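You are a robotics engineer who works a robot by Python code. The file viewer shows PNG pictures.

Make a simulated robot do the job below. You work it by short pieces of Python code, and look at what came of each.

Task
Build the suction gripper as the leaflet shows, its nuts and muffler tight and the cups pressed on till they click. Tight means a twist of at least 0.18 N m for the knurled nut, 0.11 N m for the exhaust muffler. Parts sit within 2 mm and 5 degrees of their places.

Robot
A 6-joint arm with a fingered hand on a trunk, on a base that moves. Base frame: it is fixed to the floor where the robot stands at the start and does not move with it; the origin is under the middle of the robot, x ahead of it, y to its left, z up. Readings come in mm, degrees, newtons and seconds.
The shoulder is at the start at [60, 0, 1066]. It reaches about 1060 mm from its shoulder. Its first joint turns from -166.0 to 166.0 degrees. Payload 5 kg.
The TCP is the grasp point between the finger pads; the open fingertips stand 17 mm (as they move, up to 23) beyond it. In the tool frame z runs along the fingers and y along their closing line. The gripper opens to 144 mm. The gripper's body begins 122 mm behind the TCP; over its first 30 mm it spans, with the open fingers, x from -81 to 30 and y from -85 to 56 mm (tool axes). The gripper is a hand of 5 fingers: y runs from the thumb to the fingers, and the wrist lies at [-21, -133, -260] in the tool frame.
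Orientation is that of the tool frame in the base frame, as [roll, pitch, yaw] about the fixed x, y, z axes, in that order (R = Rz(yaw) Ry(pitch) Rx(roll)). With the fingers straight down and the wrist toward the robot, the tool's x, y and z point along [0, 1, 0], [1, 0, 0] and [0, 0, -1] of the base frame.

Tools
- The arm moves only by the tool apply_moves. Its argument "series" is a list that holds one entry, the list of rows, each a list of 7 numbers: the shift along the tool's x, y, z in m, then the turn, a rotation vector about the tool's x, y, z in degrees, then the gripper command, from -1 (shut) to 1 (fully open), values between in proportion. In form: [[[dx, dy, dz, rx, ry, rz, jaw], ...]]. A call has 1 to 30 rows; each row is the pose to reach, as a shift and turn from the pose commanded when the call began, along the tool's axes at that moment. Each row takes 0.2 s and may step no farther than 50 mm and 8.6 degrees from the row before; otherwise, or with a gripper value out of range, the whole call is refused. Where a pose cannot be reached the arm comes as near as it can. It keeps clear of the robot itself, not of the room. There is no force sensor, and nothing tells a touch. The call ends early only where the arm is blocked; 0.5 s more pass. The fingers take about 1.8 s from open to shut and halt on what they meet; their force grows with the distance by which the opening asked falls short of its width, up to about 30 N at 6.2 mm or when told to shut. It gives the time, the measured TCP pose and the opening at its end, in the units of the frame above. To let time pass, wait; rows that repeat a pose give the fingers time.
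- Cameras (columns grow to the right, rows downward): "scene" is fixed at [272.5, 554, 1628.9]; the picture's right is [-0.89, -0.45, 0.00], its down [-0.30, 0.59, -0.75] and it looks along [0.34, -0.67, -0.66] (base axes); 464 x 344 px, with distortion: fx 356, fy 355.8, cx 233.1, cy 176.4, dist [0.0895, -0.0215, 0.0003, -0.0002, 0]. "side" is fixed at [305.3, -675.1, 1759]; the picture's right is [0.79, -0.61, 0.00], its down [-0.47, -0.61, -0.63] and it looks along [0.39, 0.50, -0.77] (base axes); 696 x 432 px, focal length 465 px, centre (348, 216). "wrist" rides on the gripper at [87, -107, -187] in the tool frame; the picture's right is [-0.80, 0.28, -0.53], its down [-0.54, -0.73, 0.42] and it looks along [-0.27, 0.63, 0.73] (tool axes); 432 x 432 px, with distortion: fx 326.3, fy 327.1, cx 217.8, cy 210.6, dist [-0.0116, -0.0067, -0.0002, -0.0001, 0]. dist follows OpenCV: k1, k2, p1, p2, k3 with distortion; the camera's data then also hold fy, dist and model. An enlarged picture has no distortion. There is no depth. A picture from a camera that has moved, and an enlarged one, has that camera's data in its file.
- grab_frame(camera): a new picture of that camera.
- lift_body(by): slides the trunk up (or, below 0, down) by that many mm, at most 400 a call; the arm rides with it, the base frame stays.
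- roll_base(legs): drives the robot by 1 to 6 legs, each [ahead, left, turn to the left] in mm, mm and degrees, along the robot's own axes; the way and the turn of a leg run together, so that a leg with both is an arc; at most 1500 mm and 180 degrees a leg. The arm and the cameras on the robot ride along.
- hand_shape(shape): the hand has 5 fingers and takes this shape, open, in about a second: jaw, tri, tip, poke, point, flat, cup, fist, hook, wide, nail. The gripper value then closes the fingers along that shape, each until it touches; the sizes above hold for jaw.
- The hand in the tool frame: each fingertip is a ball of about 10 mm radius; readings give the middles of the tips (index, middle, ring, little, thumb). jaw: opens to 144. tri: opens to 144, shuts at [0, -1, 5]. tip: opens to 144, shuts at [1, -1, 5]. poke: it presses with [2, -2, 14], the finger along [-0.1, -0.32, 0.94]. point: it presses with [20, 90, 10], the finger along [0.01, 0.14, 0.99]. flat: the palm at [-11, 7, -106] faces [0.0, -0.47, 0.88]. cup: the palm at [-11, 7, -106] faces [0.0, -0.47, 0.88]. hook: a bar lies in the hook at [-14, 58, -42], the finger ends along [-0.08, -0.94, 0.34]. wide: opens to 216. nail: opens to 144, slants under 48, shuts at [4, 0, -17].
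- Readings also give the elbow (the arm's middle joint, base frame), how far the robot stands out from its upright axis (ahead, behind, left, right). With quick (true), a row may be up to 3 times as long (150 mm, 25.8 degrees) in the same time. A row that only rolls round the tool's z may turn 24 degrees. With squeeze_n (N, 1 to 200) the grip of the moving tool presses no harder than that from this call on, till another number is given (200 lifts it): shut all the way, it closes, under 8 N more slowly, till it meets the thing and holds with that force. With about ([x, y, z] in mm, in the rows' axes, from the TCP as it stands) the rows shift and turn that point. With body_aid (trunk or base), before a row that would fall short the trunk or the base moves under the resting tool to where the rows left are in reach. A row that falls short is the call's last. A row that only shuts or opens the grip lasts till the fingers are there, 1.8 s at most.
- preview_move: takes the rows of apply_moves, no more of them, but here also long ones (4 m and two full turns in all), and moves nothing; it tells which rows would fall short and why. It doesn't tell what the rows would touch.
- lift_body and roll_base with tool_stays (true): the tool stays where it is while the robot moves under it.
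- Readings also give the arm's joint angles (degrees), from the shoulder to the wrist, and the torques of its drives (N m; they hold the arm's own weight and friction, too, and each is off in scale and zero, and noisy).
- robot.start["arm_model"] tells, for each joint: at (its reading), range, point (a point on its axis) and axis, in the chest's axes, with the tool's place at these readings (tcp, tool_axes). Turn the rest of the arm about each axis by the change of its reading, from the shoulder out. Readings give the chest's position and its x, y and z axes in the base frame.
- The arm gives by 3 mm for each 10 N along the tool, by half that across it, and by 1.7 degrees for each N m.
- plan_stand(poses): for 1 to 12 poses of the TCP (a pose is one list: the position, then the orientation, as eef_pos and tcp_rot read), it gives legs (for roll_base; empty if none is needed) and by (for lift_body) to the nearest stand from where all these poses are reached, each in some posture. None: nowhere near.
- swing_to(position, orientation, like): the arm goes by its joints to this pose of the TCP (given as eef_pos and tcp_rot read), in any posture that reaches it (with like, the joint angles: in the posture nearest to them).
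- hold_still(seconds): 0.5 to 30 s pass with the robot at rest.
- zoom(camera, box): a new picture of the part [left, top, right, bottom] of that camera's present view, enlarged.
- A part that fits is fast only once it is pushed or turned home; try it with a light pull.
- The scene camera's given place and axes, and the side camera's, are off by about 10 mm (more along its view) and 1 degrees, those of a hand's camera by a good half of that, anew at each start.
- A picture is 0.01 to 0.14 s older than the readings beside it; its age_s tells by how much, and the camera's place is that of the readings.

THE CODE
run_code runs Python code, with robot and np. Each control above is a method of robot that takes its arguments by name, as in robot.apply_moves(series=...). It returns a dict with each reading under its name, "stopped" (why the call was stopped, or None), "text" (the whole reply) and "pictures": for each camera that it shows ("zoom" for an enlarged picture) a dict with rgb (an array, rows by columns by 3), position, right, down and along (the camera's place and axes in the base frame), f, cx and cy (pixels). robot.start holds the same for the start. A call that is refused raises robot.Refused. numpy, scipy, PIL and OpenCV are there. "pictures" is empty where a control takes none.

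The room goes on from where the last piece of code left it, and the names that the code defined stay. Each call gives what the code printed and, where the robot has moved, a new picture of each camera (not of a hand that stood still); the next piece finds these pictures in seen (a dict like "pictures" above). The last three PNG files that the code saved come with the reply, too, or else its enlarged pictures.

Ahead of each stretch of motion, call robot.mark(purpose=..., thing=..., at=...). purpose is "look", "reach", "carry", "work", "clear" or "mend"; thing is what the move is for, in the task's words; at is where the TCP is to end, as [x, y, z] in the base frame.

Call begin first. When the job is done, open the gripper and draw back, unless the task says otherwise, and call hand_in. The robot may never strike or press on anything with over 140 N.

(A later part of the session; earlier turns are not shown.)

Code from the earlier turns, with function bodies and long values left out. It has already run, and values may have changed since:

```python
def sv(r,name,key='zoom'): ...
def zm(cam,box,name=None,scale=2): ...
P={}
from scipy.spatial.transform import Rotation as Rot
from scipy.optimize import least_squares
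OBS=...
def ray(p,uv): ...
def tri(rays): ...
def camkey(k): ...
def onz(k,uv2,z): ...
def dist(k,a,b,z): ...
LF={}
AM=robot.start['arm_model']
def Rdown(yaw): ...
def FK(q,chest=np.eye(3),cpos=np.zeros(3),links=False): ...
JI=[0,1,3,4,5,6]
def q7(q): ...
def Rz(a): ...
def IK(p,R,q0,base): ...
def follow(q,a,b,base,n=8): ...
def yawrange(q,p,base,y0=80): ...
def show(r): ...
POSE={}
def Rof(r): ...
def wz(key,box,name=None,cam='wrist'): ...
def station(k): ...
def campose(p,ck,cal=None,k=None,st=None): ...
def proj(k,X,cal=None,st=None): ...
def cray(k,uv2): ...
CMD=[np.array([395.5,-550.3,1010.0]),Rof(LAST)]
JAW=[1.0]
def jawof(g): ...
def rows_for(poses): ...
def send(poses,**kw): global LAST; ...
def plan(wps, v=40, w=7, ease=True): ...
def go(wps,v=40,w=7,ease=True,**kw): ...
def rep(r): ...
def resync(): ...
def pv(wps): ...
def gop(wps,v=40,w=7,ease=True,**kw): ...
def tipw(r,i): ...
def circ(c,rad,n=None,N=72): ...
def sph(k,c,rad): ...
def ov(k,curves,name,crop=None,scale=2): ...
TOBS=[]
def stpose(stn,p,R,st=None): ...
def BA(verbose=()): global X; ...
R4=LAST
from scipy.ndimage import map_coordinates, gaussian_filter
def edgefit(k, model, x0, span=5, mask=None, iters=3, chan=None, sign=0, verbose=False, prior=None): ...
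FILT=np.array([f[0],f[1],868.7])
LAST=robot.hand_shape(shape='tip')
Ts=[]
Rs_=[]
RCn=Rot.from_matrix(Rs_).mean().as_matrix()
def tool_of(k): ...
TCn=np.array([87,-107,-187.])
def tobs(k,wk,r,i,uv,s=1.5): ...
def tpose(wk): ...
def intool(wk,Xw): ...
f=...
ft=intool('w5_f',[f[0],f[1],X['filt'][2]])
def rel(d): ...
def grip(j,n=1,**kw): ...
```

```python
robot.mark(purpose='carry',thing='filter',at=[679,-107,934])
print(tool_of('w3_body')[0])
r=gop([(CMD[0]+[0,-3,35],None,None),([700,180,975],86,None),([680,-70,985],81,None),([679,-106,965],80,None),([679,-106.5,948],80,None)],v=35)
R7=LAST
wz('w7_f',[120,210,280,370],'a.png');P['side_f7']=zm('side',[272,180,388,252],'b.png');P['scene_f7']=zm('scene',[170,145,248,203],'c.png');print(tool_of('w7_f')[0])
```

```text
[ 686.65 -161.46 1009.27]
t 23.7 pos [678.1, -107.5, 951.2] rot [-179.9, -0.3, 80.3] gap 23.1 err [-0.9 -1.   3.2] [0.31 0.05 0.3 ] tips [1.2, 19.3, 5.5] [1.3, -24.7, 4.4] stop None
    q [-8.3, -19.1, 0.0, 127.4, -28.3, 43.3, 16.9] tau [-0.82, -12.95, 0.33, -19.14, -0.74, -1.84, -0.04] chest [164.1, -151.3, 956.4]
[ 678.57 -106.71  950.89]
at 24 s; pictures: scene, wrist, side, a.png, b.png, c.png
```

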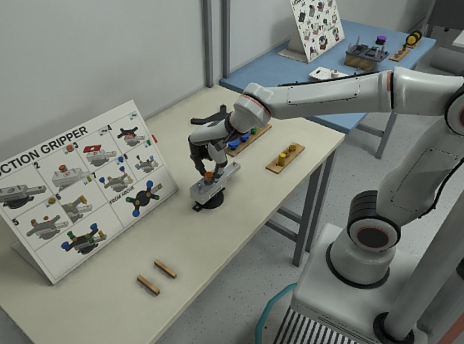

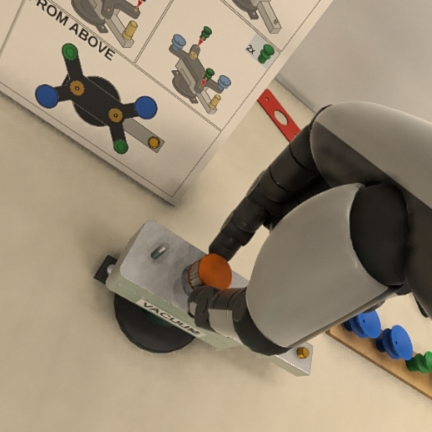

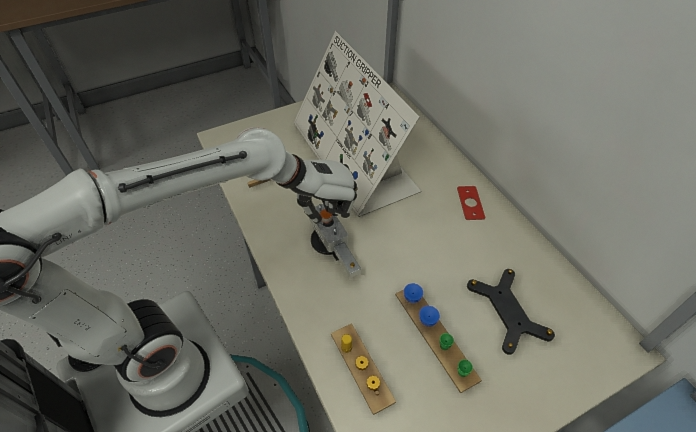

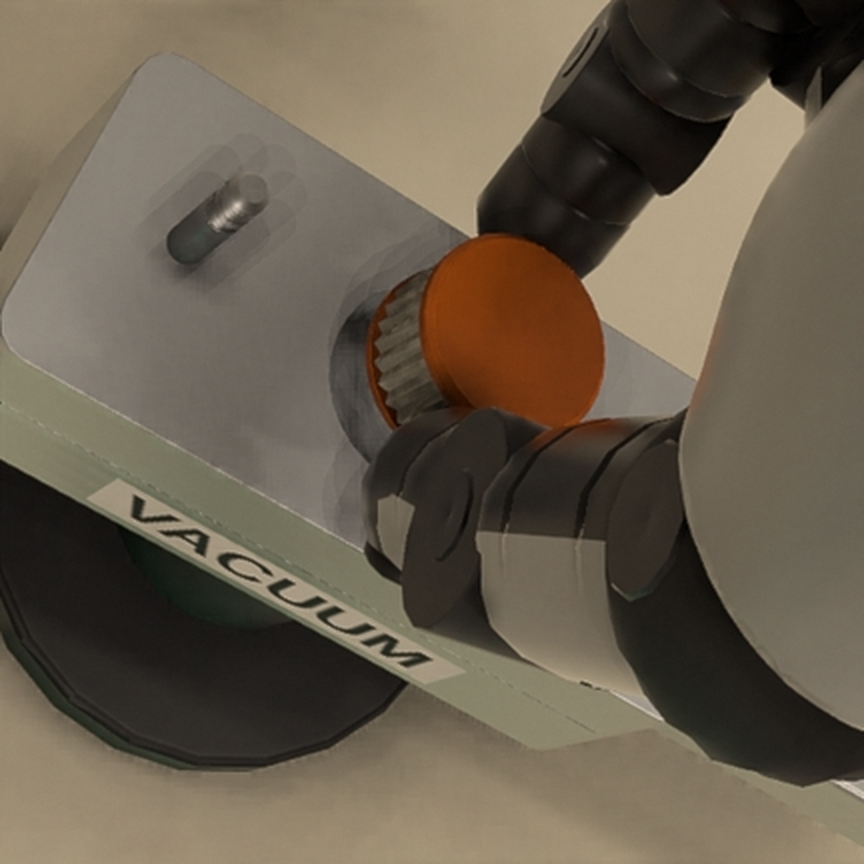

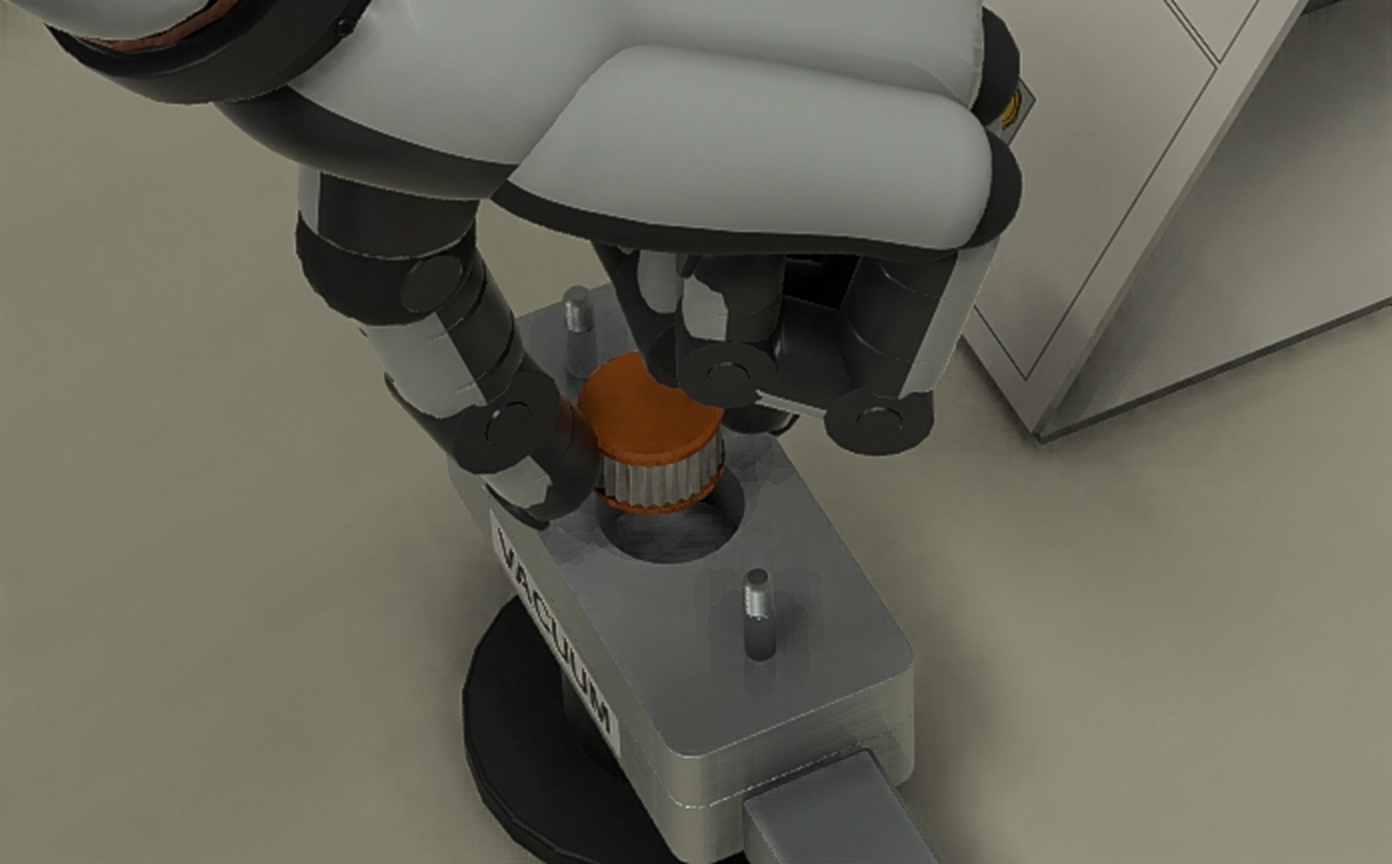

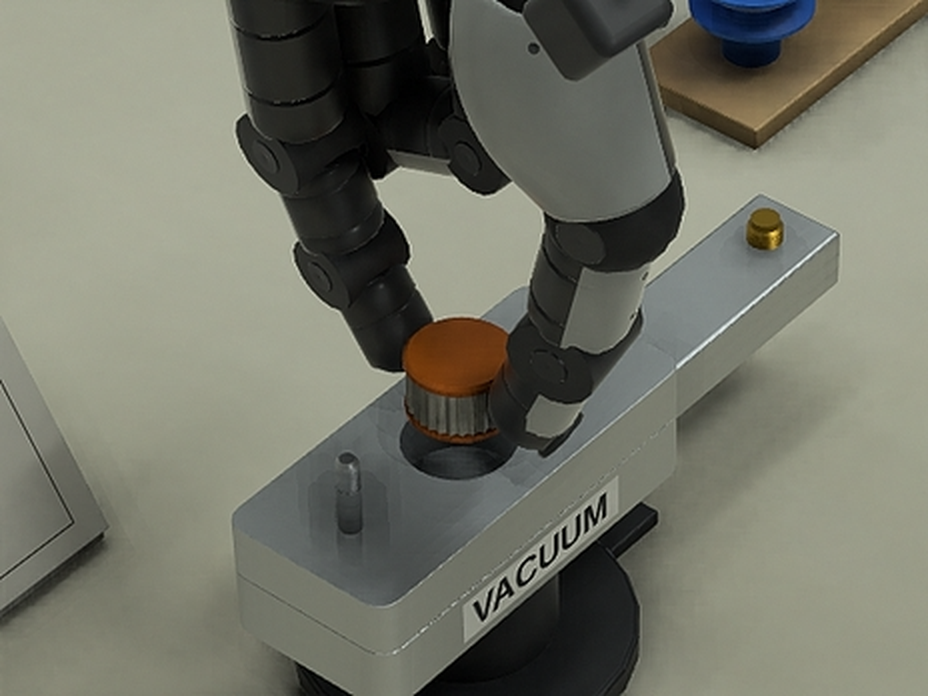

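```python
def mfit(views,model,x0,span=4,iters=3,prior=None,verbose=True,thr=0.5):
    # views: (pic, loop index, mask or None[, chan])
    x=np.array(x0,float);imgs={v[0]:gaussian_filter(P[v[0]]['rgb'].astype(float),(0.7,0.7,0)) for v in views}
    for it in range(iters):
        sp=span if it==0 else max(2,span/(it+1));data=[];L=model(x)
        for v in views:
            k,li,mask=v[:3];chan=v[3] if len(v)>3 else None
            img=imgs[k];H,W=img.shape[:2];uv=proj(k,L[li]);tn=np.gradient(uv,axis=0)
            n=np.c_[tn[:,1],-tn[:,0]];n/=np.linalg.norm(n,axis=1)[:,None]
            s=np.arange(-sp,sp+.01,.2);pts=uv[:,None]+s[None,:,None]*n[:,None]
            prof=np.stack([map_coordinates(img[...,c],[pts[...,1]-.5,pts[...,0]-.5],order=3,mode='nearest') for c in range(3)],-1)
            g=np.gradient(prof,axis=1);g=np.linalg.norm(g,axis=2) if chan is None else np.abs(g@np.array(chan,float))
            j=g.argmax(1);ok=(j>0)&(j<len(s)-1)&(g.max(1)>thr)&(uv[:,0]>2)&(uv[:,0]<W-2)&(uv[:,1]>2)&(uv[:,1]<H-2)
            if mask is not None: ok&=mask(uv*2)
            data.append((k,li,ok,(uv+s[j][:,None]*n)[ok],n[ok]))
        def parts(x):
            L=model(x);return [((proj(k,L[li][ok])-t)*n).sum(1) for k,li,ok,t,n in data]
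        def res(x):
            r=np.concatenate(parts(x));return r if prior is None else np.r_[r,prior(x)]
        so=least_squares(res,x,loss='cauchy',f_scale=.4);x=so.x
    if verbose: print([(d[0],d[1],len(r),round(float(np.median(np.abs(r))),2) if len(r) else None) for d,r in zip(data,parts(x))])
    return x
b=mfit([('side_body',0,None),('scene_body',0,None)],lambda x:[circ(x[:3],x[3])],[*X['bore'],14.6]);print('bore',b);BORE=b[:3]
def nrm(a,b): return np.array([np.sin(np.radians(a)),np.sin(np.radians(b)),1.])/np.sqrt(1+np.sin(np.radians(a))**2+np.sin(np.radians(b))**2)
x0=tri([cray('side_f7',(651,405)),cray('scene_f7',(459,355))]);print(x0)
def fm(x):
    n=nrm(x[3],x[4]);return [circ(x[:3],x[5],n),circ(x[:3]-n*x[6],x[5],n)]
ch=[1,-.3,-.7]
f=mfit([('side_f7',0,lambda u:(u[:,1]<400)&(u[:,0]<635),ch),('side_f7',1,lambda u:(u[:,1]>485)&(u[:,0]>600),ch),('scene_f7',0,lambda u:(u[:,1]<355)&(u[:,0]<500),ch),('scene_f7',1,lambda u:(u[:,1]>418)&(u[:,0]<492),ch),('side_f7',0,lambda u:(u[:,1]>410)&(u[:,0]>715),ch)],fm,[*x0[0],0,0,13.9,17],prior=lambda x:[(x[5]-13.9)*5,(x[6]-16.5)*.5,x[3]*.3,x[4]*.3])
print(f);bot=f[:3]-nrm(f[3],f[4])*f[6];print('bottom',bot,'bore-bottom',BORE-bot)
ov('side_f7',fm(f)+[circ(BORE,b[3])],'a.png',crop=[450,250,900,700],scale=4);ov('scene_f7',fm(f)+[circ(BORE,b[3])],'b.png',crop=[300,250,620,560],scale=5);ov('w7_f',fm(f)+[circ(BORE,b[3]),X['studA']],'c.png')
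```

```text
[('side_body', 0, 72, 0.2), ('scene_body', 0, 72, 0.19)]
bore [ 678.18 -107.43  918.04   14.64]
(array([ 676.25, -105.66,  948.26]), [np.float64(0.025199763399777093), np.float64(0.025199763399984924)])
[('side_f7', 0, 14, 0.11), ('side_f7', 1, 21, 0.19), ('scene_f7', 0, 27, 0.19), ('scene_f7', 1, 21, 0.18), ('side_f7', 0, 4, 0.7)]
[ 676.01 -105.67  948.32    0.41   -0.28   13.89   16.09]
bottom [ 675.89 -105.59  932.23] bore-bottom [  2.28  -1.83 -14.19]
at 24 s; pictures: a.png, b.png, c.png
```

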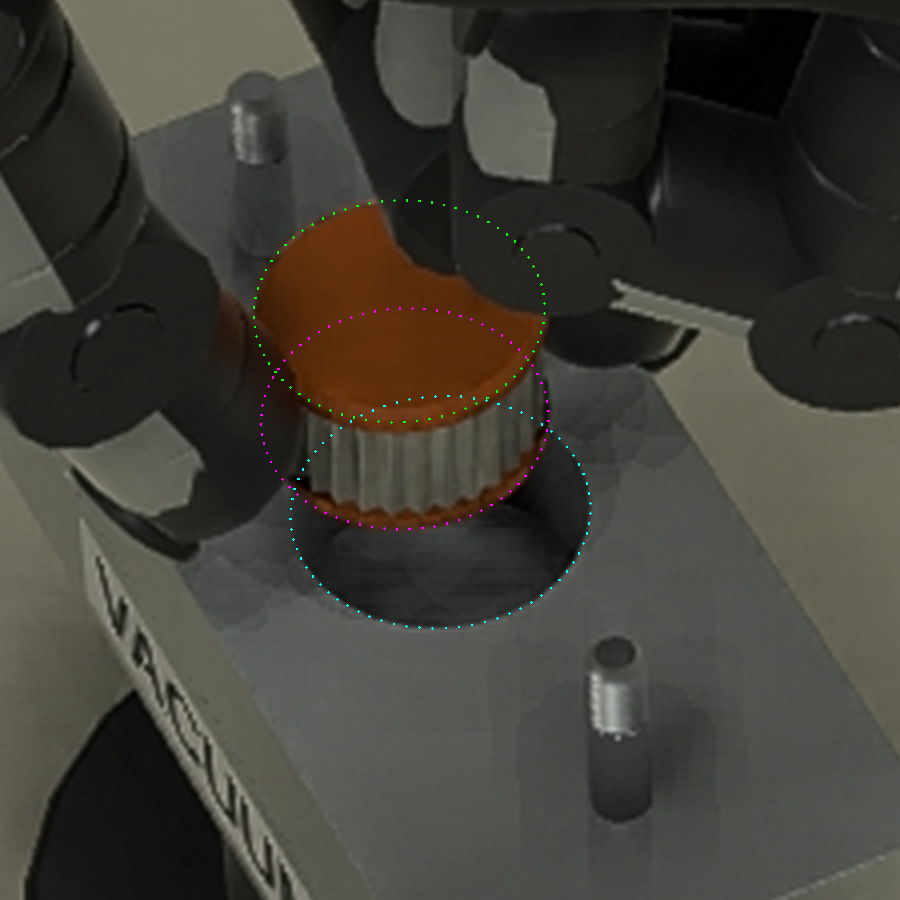

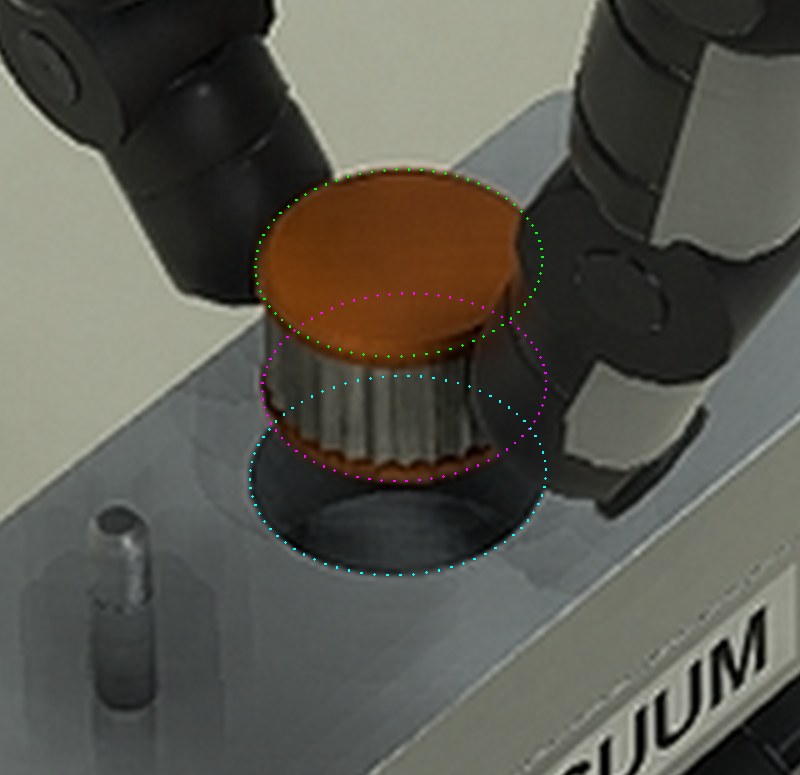

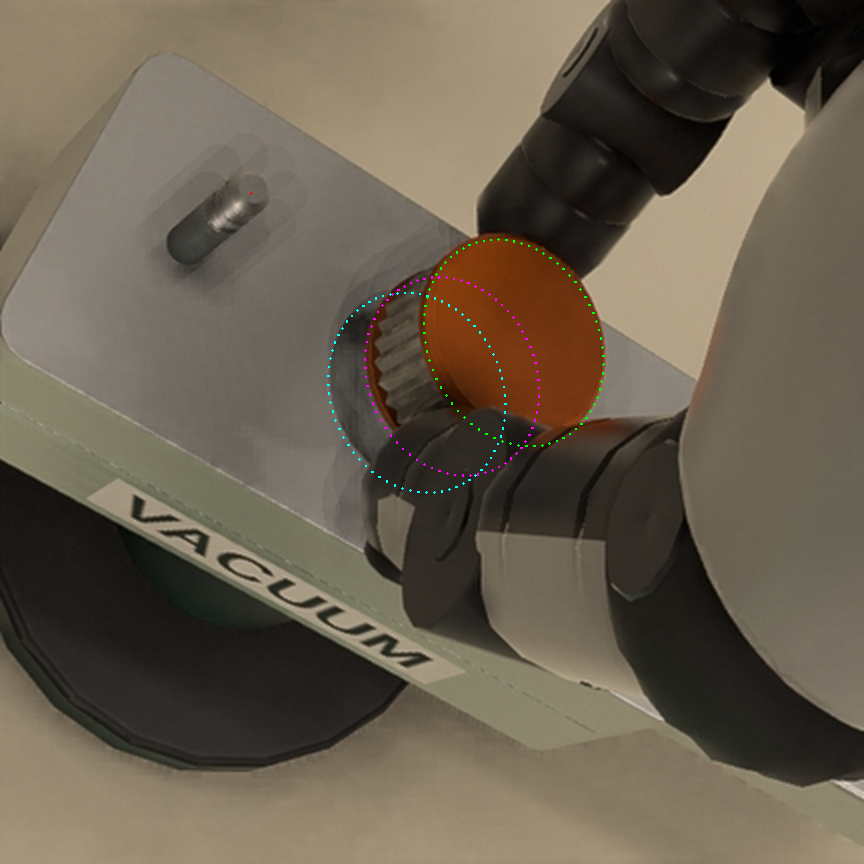

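```python
F7=f.copy()
r=gop([(CMD[0]+[2.28,-1.83,-5],None,None),(CMD[0]+[2.28,-1.83,-12.3],None,None)],v=5)
wz('w8_f',[120,210,280,370]);P['side_f8']=zm('side',[272,180,388,252]);P['scene_f8']=zm('scene',[170,145,248,203]);print(tool_of('w8_f')[0]-tool_of('w7_f')[0])
def shifted(mask,k_old,k_new,Xold,Xnew):
    d=(proj(k_new,Xnew)-proj(k_old,Xold))*2
    return lambda u:mask(u-d)
x1=F7.copy();x1[:3]+=[2.28,-1.83,-12.3]
ms=[('side',0,lambda u:(u[:,1]<400)&(u[:,0]<635)),('side',1,lambda u:(u[:,1]>485)&(u[:,0]>600)),('scene',0,lambda u:(u[:,1]<355)&(u[:,0]<500)),('scene',1,lambda u:(u[:,1]>418)&(u[:,0]<492))]
f=mfit([(c+'_f8',i,shifted(m,c+'_f7',c+'_f8',F7[:3],x1[:3]),ch) for c,i,m in ms],fm,x1,span=5,prior=lambda x:[(x[5]-13.9)*5,(x[6]-16.1)*5,x[3]*.3,x[4]*.3])
print(f);bot=f[:3]-nrm(f[3],f[4])*f[6];print('bottom',bot,'bore-bottom',BORE-bot)
ov('side_f8',fm(f)+[circ(BORE,b[3])],'a.png',crop=[450,250,900,700],scale=4);ov('scene_f8',fm(f)+[circ(BORE,b[3])],'b.png',crop=[300,250,620,560],scale=5)
```

```text
t 25.0 pos [680.9, -109.1, 938.5] rot [-180.0, -0.2, 80.3] gap 23.2 err [-0.38 -0.77  2.8 ] [ 0.2  -0.03  0.3 ] tips [1.2, 19.3, 5.5] [1.3, -24.7, 4.4] stop None
    q [-8.1, -18.2, 0.0, 128.6, -28.4, 40.9, 18.3] tau [-0.2, -11.97, 0.07, -18.08, -0.61, -1.79, -0.07] chest [163.9, -151.4, 956.5]
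[  1.51  -3.04 -14.04]
[('side_f8', 0, 14, 0.05), ('side_f8', 1, 21, 0.19), ('scene_f8', 0, 26, 0.17), ('scene_f8', 1, 21, 0.21)]
[ 677.96 -107.29  935.38   -0.86   -0.36   13.84   16.07]
bottom [ 678.2  -107.18  919.32] bore-bottom [-0.02 -0.24 -1.27]
at 25 s; pictures: scene, wrist, side, a.png, b.png
```

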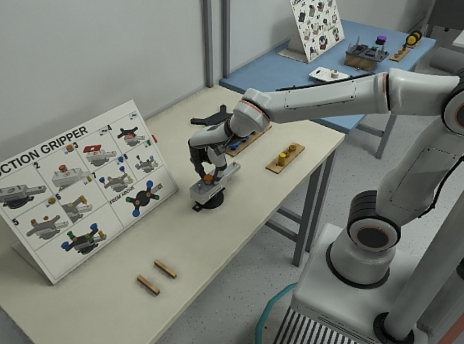

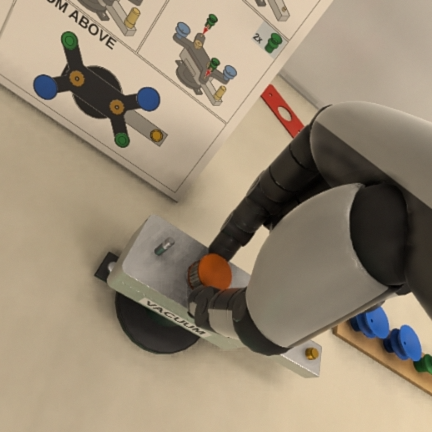

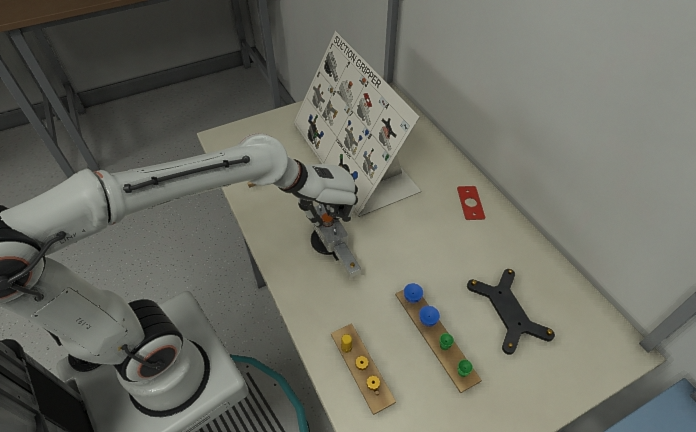

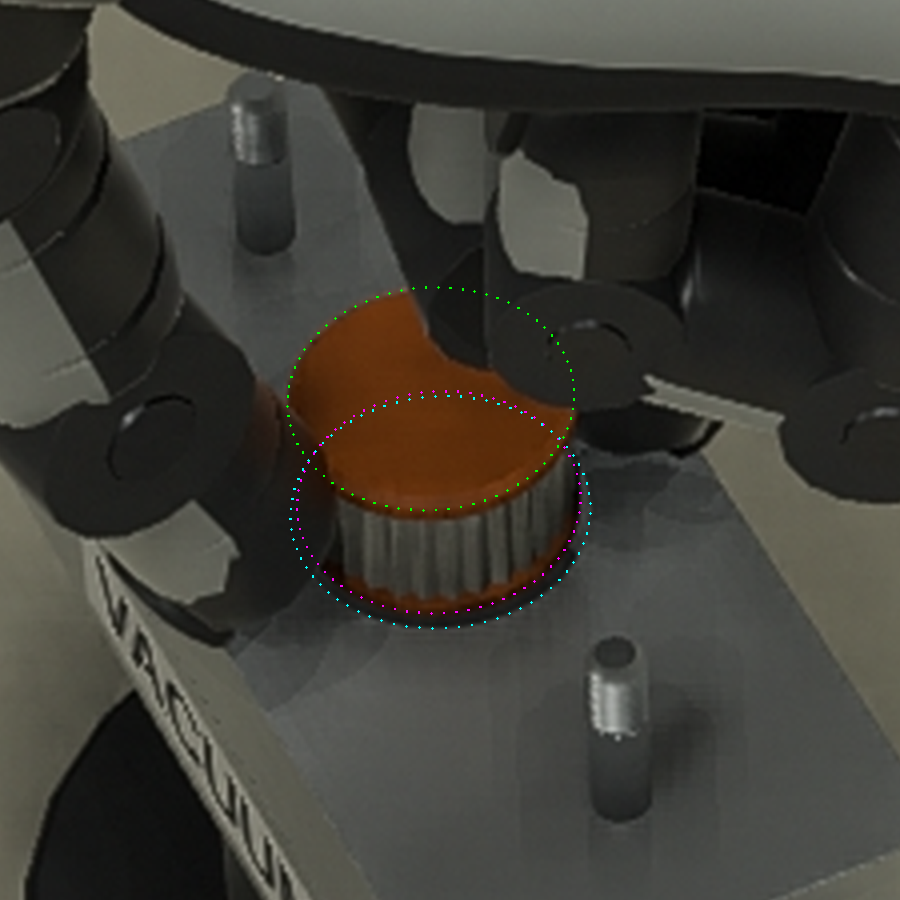

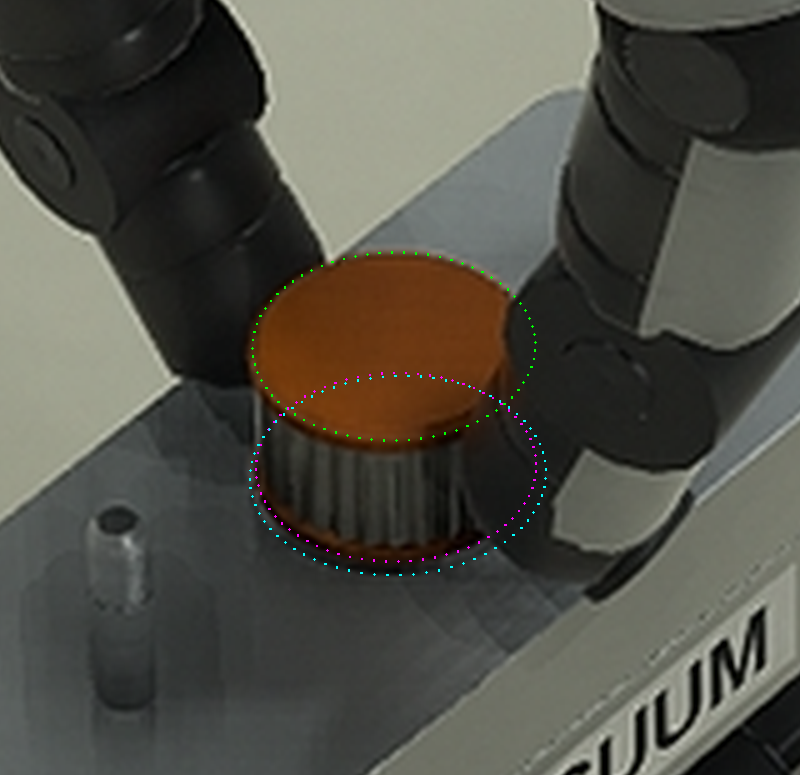

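```python
r=gop([(CMD[0]+[0.1,-0.2,-5.2],None,None)],v=2.5)
robot.mark(purpose='clear',thing='filter',at=[680,-108,985])
r=grip(jawof(42))
P['side_f9']=zm('side',[272,180,388,252],'a.png');P['scene_f9']=zm('scene',[170,145,248,203],'b.png')
```

```text
t 26.2 pos [681.6, -109.7, 937.1] rot [179.6, -0.4, 80.3] gap 23.4 err [ 0.22 -1.17  6.6 ] [ 0.33 -0.46  0.3 ] tips [1.0, 19.6, 5.3] [1.3, -24.7, 4.4] stop None
    q [-8.0, -18.3, 0.0, 128.9, -28.3, 40.0, 18.7] tau [-0.55, -8.04, 0.32, -11.77, -0.43, -0.89, -0.16] chest [163.6, -151.4, 956.6]
t 27.7 pos [680.4, -109.1, 932.1] rot [-179.9, -0.1, 80.3] gap 43.2 err [-0.98 -0.57  1.6 ] [0.12 0.08 0.3 ] tips [0.3, 32.3, 6.1] [0.0, -34.4, 5.7] stop None
    q [-8.0, -17.9, 0.0, 129.1, -28.4, 40.0, 18.9] tau [-0.39, -12.64, 0.34, -19.32, -0.83, -2.07, -0.09] chest [163.9, -151.4, 956.4]
at 28 s; pictures: scene, wrist, side, a.png, b.png
```

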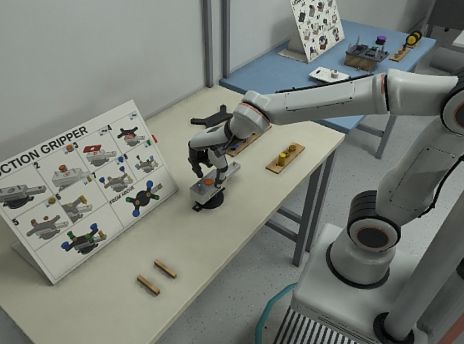

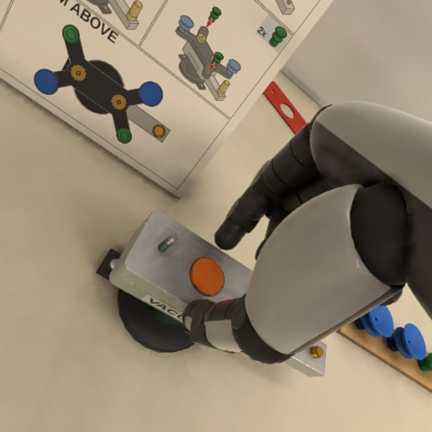

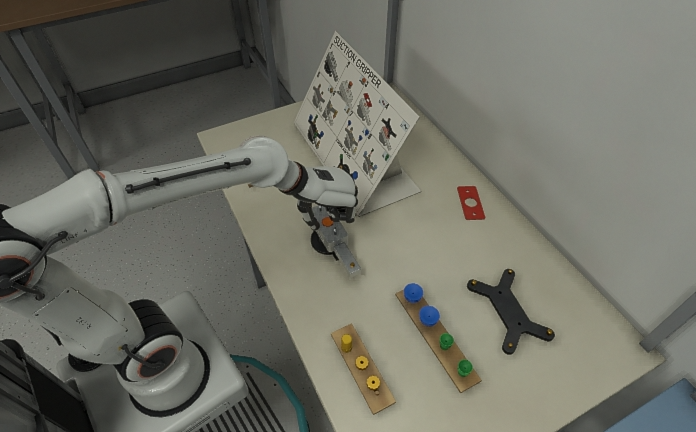

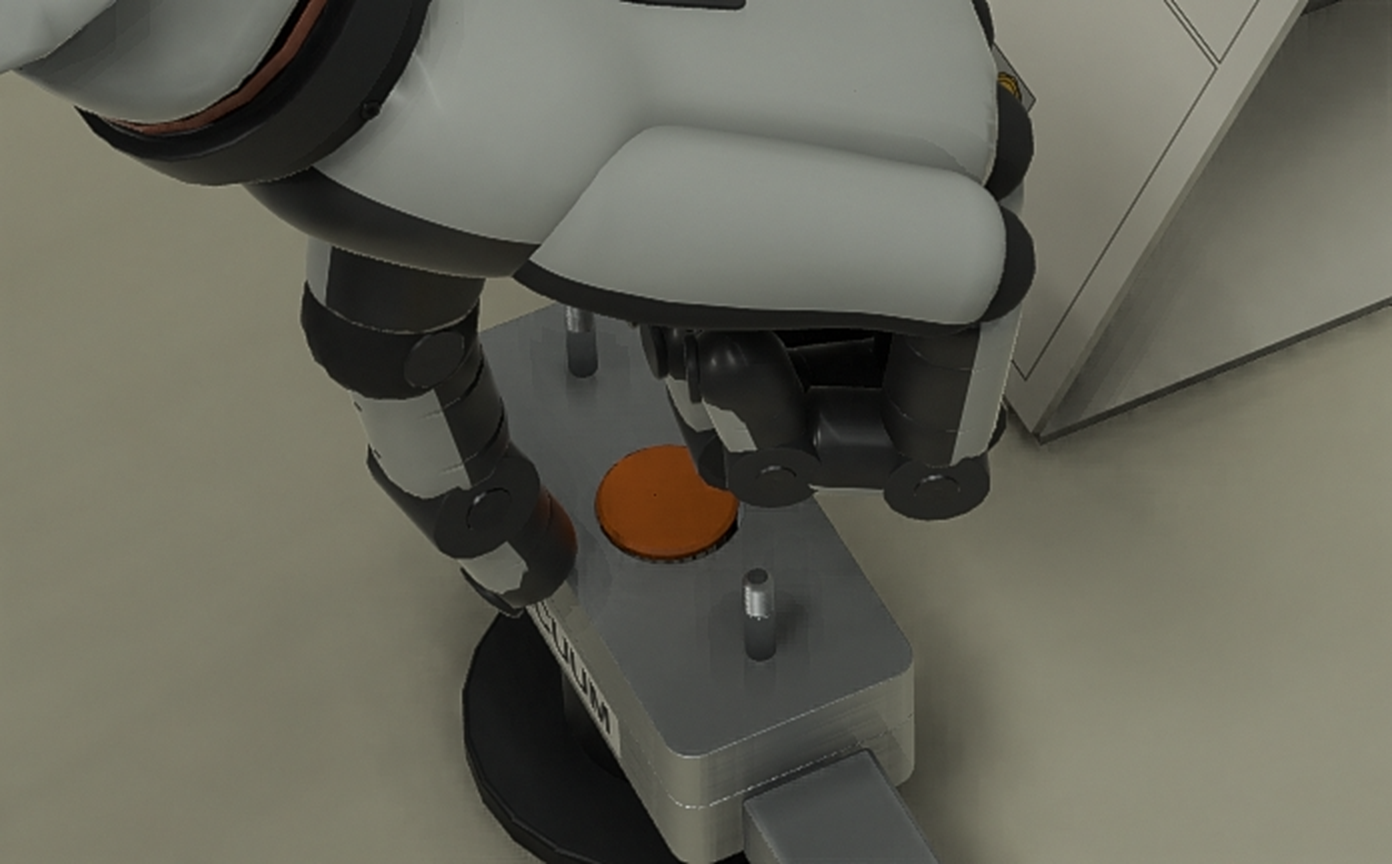

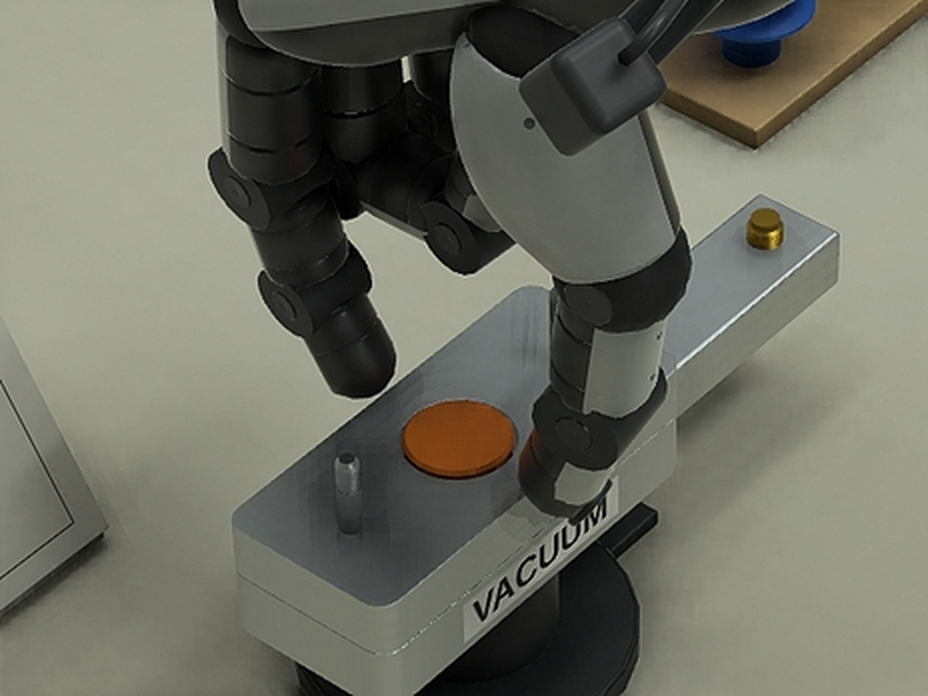

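```python
R9=LAST;wz('w9_f',[120,210,280,370])
p,R=np.array(R9['eef_pos']),Rof(R9);Wc=p+R@np.array([-21,-133,-260.])
P['side_w']=zm('side',[170,110,380,240]);P['scene_w']=zm('scene',[190,65,330,170])
q=np.array(R9['joint angles']);ch_=np.array(R9['chest axes']).T
def axes(q,ch_,cpos):
    R=np.eye(3);t=np.zeros(3);out=[]
    for i in range(7):
        ax=np.array(AM['axis'][i]);pt=np.array(AM['point'][i]);out.append((ch_@(R@pt+t)+cpos,ch_@R@ax))
        if np.linalg.norm(ax)<.5: continue
        Ri=Rot.from_rotvec(ax/np.linalg.norm(ax)*np.radians(q[i]-AM['at'][i])).as_matrix();t=R@(pt-Ri@pt)+t;R=R@Ri
    return out
A=axes(q,ch_,np.array(R9['chest position']));print(Wc,A[4],A[5],A[6])
for k,n in[('side_w','a.png'),('scene_w','b.png')]:
    ov(k,[sph(k,Wc,45),Wc+np.outer(np.arange(-60,61,10),A[5][1]),Wc+np.outer(np.arange(-200,1,10),A[4][1]),Wc+np.outer(np.arange(0,101,10),A[6][1]),sph(k,p+R@TCn,20)],n)
for n,a,b_ in [('TR',(940,399),(465,35)),('BR',(689,806),(625,348)),('BL',(426,426),(202,670))]:
    LF[n],e=tri([cray('side_leaf',a),cray('scene_leaf',b_)])
LF['TL']=LF['TR']+LF['BL']-LF['BR'];print(LF,X['gc'],X['ghA'],X['ghB'],X['fhA'],X['fhB'])
```

```text
[ 546.13 -107.91 1192.29] (array([ 288.73, -142.28, 1294.26]), array([ 0.92,  0.12, -0.36])) (array([ 546.51, -108.04, 1193.25]), array([ 0.21,  0.8 , -0.57])) (array([ 587.92, -114.99, 1137.27]), array([ 0.59, -0.1 , -0.8 ]))
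{'TR': array([ 927.7 , -118.67, 1112.86]), 'BR': array([780.51, -92.23, 851.64]), 'BL': array([852.26, 319.53, 851.76]), 'TL': array([ 999.45,  293.09, 1112.98])} [1045.07 -232.62  851.62] [1067.36 -199.7   851.77] [1022.31 -266.    851.74] [ 892.08 -463.53  860.23] [ 865.96 -539.32  860.22]
at 28 s; pictures: a.png, b.png
```

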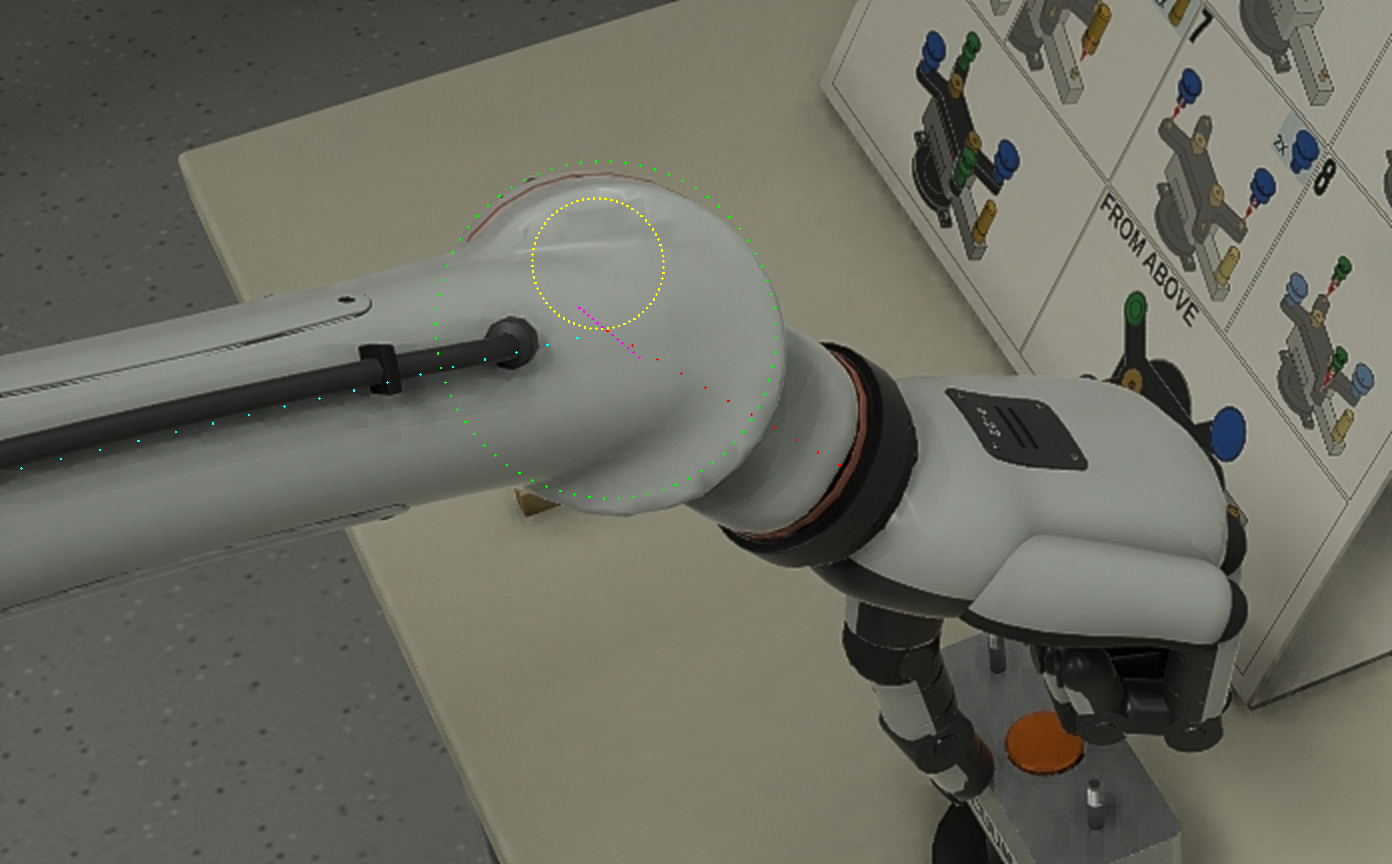

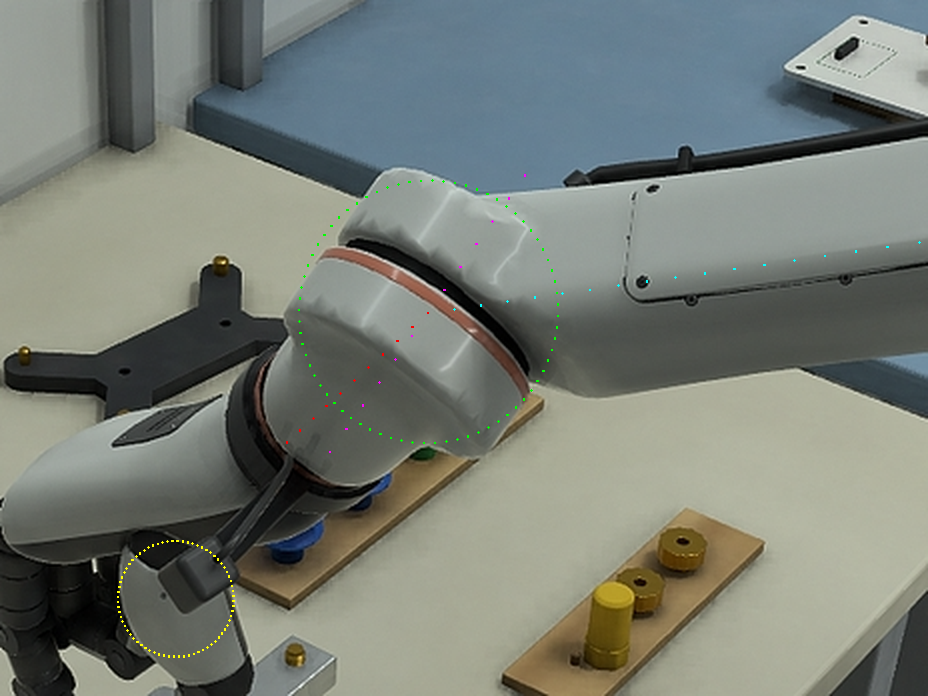

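```python
def on_toolx(k,uv,wk,x,axis=0):
    o,d=cray(k,uv);p,R=tpose(wk);o=(o-p)@R;d=d@R;return o+d*(x-o[axis])/d[axis]
ov('side_f4',[],'a.png',crop=[380,300,900,560],scale=5)
ov('scene_f4',[],'b.png',crop=[130,120,400,330],scale=6)
ov('side_f',[],'c.png',crop=[280,440,560,680],scale=6)
print('thumb nail',[on_toolx('side_f4',u,'w4_f',x) for u,x in [((620,482),2),((600,496),-2),((581,494),-4)]],R4['fingertips'][4])
print('index nail',[on_toolx('scene_f4',u,'w4_f',x) for u,x in [((300,258),1.7),((272,277),6)]],[on_toolx('w4_f',u,'w4_f',x) for u,x in [((530,243),1.7),((500,229),5),((477,195),8)]],R4['fingertips'][0])
print('tip-shape thumb nail',on_toolx('side_f6',(684,553),'w6_f',0),'index',on_toolx('side_f6',(858,470),'w6_f',0))
print('w3 thumb nail',on_toolx('scene_f',(590,665),'w3_f',1),on_toolx('side_f',(428,638),'w3_f',1))
```

```text
thumb nail [array([  2.  , -26.86,  -3.26]), array([ -2.  , -33.96,  -5.27]), array([ -4.  , -39.14,  -9.83])] [2.1, -34.6, -17.9]
index nail [array([ 1.7 , 23.79, -8.69]), array([ 6.  , 27.46, -5.62])] [array([  1.7 ,  19.66, -14.06]), array([  5.  ,  20.42, -12.14]), array([ 8.  , 24.85, -9.44])] [1.7, 32.2, -15.7]
tip-shape thumb nail [  0.   -25.32  22.54] index [ 0.   23.8  21.75]
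w3 thumb nail [  1.   -47.61  16.37] [  1.   -44.8   21.62]
at 28 s; pictures: a.png, b.png, c.png
```

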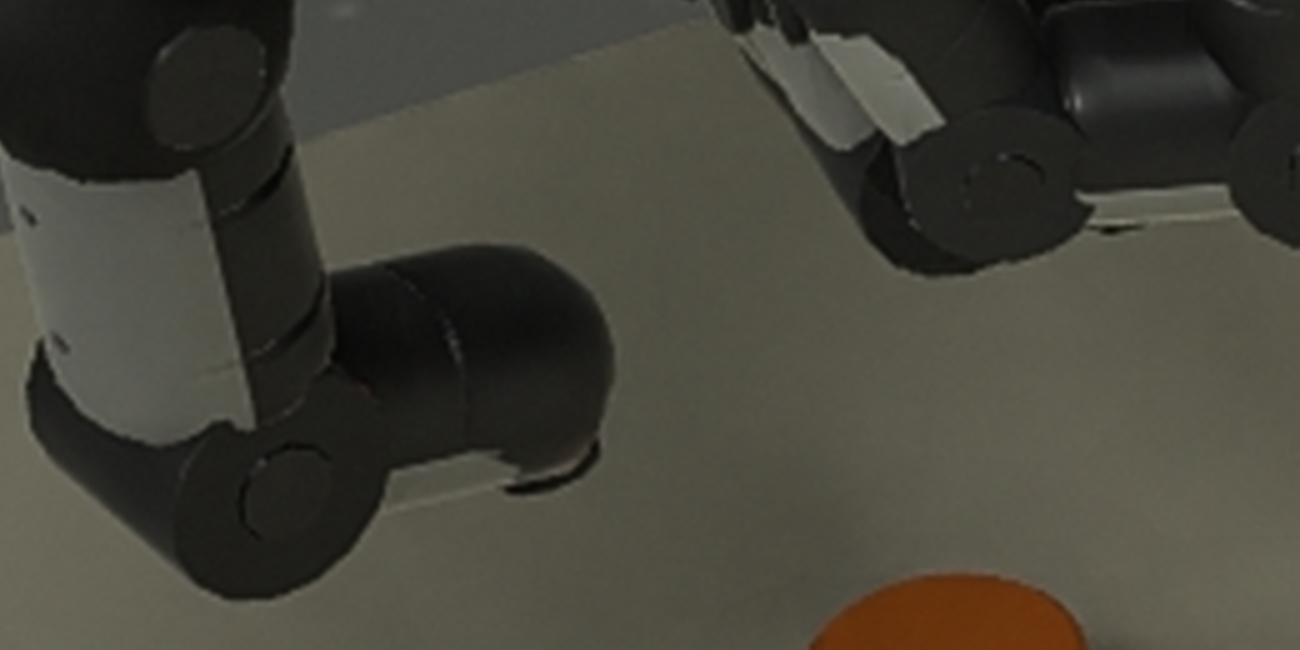

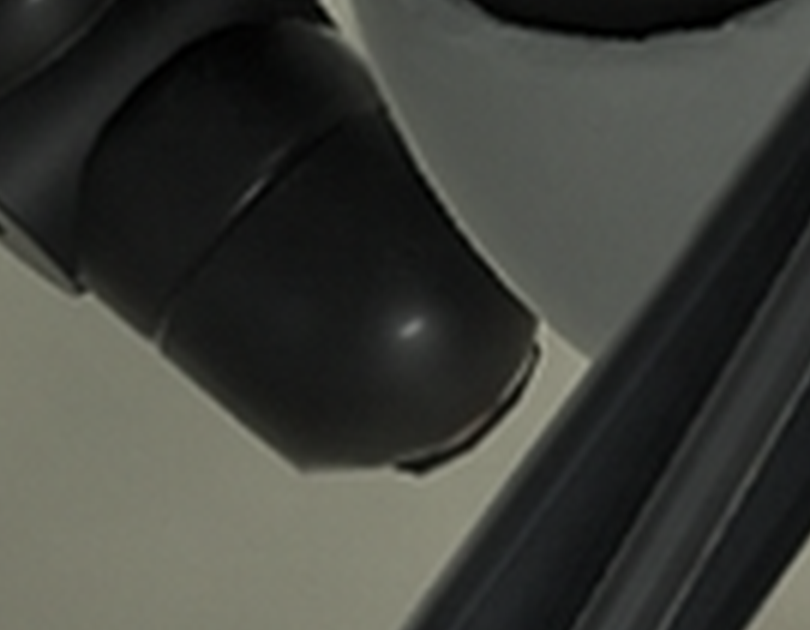

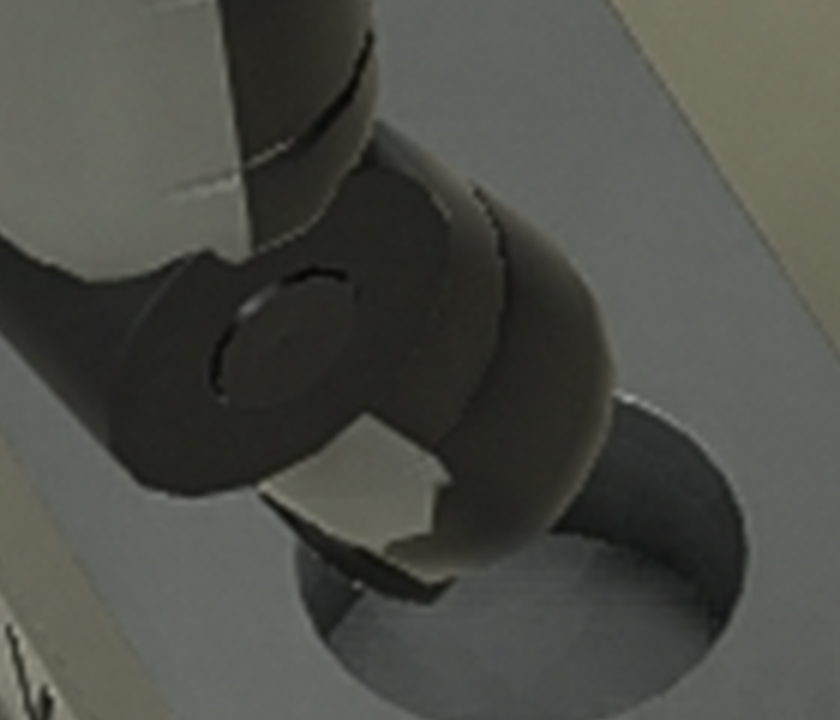

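```python
TZ=848.6
WALL=[onz('side_gasket',u,TZ) for u in[(745,0),(1392,650)]];print(WALL)
print('base plate corner',onz('side_leaf',(947,707),TZ+2),'strut foot',onz('side_leaf',(868,630),TZ+2))
uu,vv=np.meshgrid(np.linspace(0,1,60),np.linspace(0,1,45))
LP=(LF['BR']+np.outer(uu.ravel(),LF['BL']-LF['BR'])+np.outer(vv.ravel(),LF['TR']-LF['BR']))
BASE=(165.7,-152,-0.4,956)
def segd(Pn,a,b):
    t=np.clip((Pn-a)@(b-a)/max((b-a)@(b-a),1e-9),0,1);return np.linalg.norm(Pn-a-np.outer(t,b-a),axis=1).min()
def clear(p,R,q):
    A=axes(q7(q),Rz(BASE[2]),np.array([BASE[0]-2,BASE[1],BASE[3]]));W=p+R@np.array([-21,-133,-260.]);T=lambda v:p+R@np.array(v,float)
    d=LP-W;h=d@A[5][1];rr=np.linalg.norm(d-np.outer(h,A[5][1]),axis=1)
    dw=np.hypot(np.maximum(np.abs(h)-33,0),np.maximum(rr-47,0)).min()
    wn=np.cross(WALL[1]-WALL[0],[0,0,1]);wn/=np.linalg.norm(wn);wn*=-np.sign(wn[0])
    return dict(wrist=dw,fore=segd(LP,A[3][0],W)-45,palm=segd(LP,W,T([-21,0,-120]))-55,cam=segd(LP,T([0,-91,-204]),T(TCn))-22,fing=segd(LP,T([0,60,-80]),T([0,50,-20]))-25,wall=min((T(v)-WALL[0])@wn for v in [[10,80,-50],[-70,70,-60],[-70,60,-110]]))
def check(wps,v=40,w=7):
    q=np.array(LAST['joint angles'])[JI];m={}
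    for p,R,j in plan(wps,v,w):
        q,e,s=IK(p,R,q,BASE);c=clear(p,R,q)
        for k_,v_ in c.items(): m[k_]=min(m.get(k_,1e9),round(v_))
    print('min',m,'end',{a:round(b_) for a,b_ in c.items()},q.round(0),round(e,1))
def Rtilt(yaw,ty=0,tx=0): return Rdown(yaw)@Rot.from_euler('yx',[ty,tx],degrees=True).as_matrix()
gd=X['ghA']-X['ghB'];GY=np.degrees(np.arctan2(gd[1],gd[0]));GC=(X['ghA']+X['ghB'])/2;print(GY,GC)
for ty in (0,5,7,10):
    Rg=Rtilt(GY,ty);print(ty,Rg@np.array([-21,-133,-260.]))
    check([([682,-112,985],None,None),([830,-290,960],Rtilt(65,ty/2),None),([1000,-300,905],Rg,None),([GC[0]-5,GC[1]-8,875],Rg,None),([GC[0],GC[1],844],Rg,None)])
```

```text
[array([1157.56, -139.1 ,  848.6 ]), array([1120.21, -359.31,  848.6 ])]
base plate corner [ 966.83 -126.15  850.6 ] strut foot [972.68 -41.78 850.6 ]
55.80481310812593 [1044.84 -232.85  851.76]
0 [-121.81   57.38  260.  ]
min {'wrist': 1, 'fore': 12, 'palm': 2, 'cam': 28, 'fing': 75, 'wall': 19} end {'wrist': 1, 'fore': 12, 'palm': 2, 'cam': 68, 'fing': 259, 'wall': 19} [  1.  48.  55. -41.  55.  31.] 0.0
5 [-134.5    38.7   257.18]
min {'wrist': 22, 'fore': 32, 'palm': 22, 'cam': 43, 'fing': 75, 'wall': 20} end {'wrist': 22, 'fore': 32, 'palm': 22, 'cam': 66, 'fing': 259, 'wall': 20} [  3.  46.  60. -35.  49.  32.] 0.0
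7 [-139.53   31.3   255.5 ]
min {'wrist': 31, 'fore': 41, 'palm': 31, 'cam': 44, 'fing': 75, 'wall': 21} end {'wrist': 31, 'fore': 41, 'palm': 31, 'cam': 64, 'fing': 260, 'wall': 21} [  4.  45.  61. -32.  46.  32.] 0.0
10 [-147.01   20.3   252.4 ]
min {'wrist': 45, 'fore': 53, 'palm': 43, 'cam': 44, 'fing': 75, 'wall': 22} end {'wrist': 45, 'fore': 53, 'palm': 43, 'cam': 62, 'fing': 260, 'wall': 22} [  5.  44.  64. -28.  42.  32.] 0.0
at 28 s; pictures: none, as the robot has not moved
```

```python
r=gop([(CMD[0]+[1,-2,50],None,None)],v=25)
LAST=robot.hand_shape(shape='nail');JAW[0]=1.0
robot.mark(purpose='reach',thing='gasket',at=[1045,-234,846])
Rg=Rtilt(GY,6)
r=gop([([830,-290,960],Rtilt(65,3),jawof(70)),([1000,-300,910],Rg,jawof(51)),([GC[0]-4,GC[1]-8,880],Rg,None),([GC[0]-1,GC[1]-2,866],Rg,None)],v=35)
R10=LAST
wz('w10_f',[120,190,300,370],'a.png');P['side_f10']=zm('side',[412,160,528,232],'b.png');print(tool_of('w10_f')[0])
```

```text
t 30.0 pos [681.3, -110.5, 981.2] rot [180.0, -0.1, 80.3] gap 44.1 err [-1.08  0.03  0.7 ] [ 0.1  -0.02  0.3 ] tips [0.3, 32.3, 6.1] [1.5, -31.6, 3.5] stop None
    q [-7.6, -19.5, 0.0, 123.6, -27.6, 47.9, 12.8] tau [-0.71, -12.22, 0.61, -18.76, -0.78, -2.06, -0.03] chest [164.0, -151.4, 956.4]
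t 35.4 pos [1045.8, -234.6, 865.7] rot [179.8, -6.1, 55.9] gap 51.1 err [ 1.96  0.25 -0.3 ] [-0.03 -0.22  0.07] tips [2.0, 36.5, -13.1] [0.6, -36.6, -14.9] stop None
    q [3.6, 44.5, 0.0, 58.9, -32.9, 50.0, 29.6] tau [-0.79, -39.8, 0.21, -18.85, -1.03, -1.87, -0.05] chest [166.2, -151.9, 956.6]
[1045.46 -234.62  865.58]
at 35 s; pictures: scene, wrist, side, a.png, b.png
```

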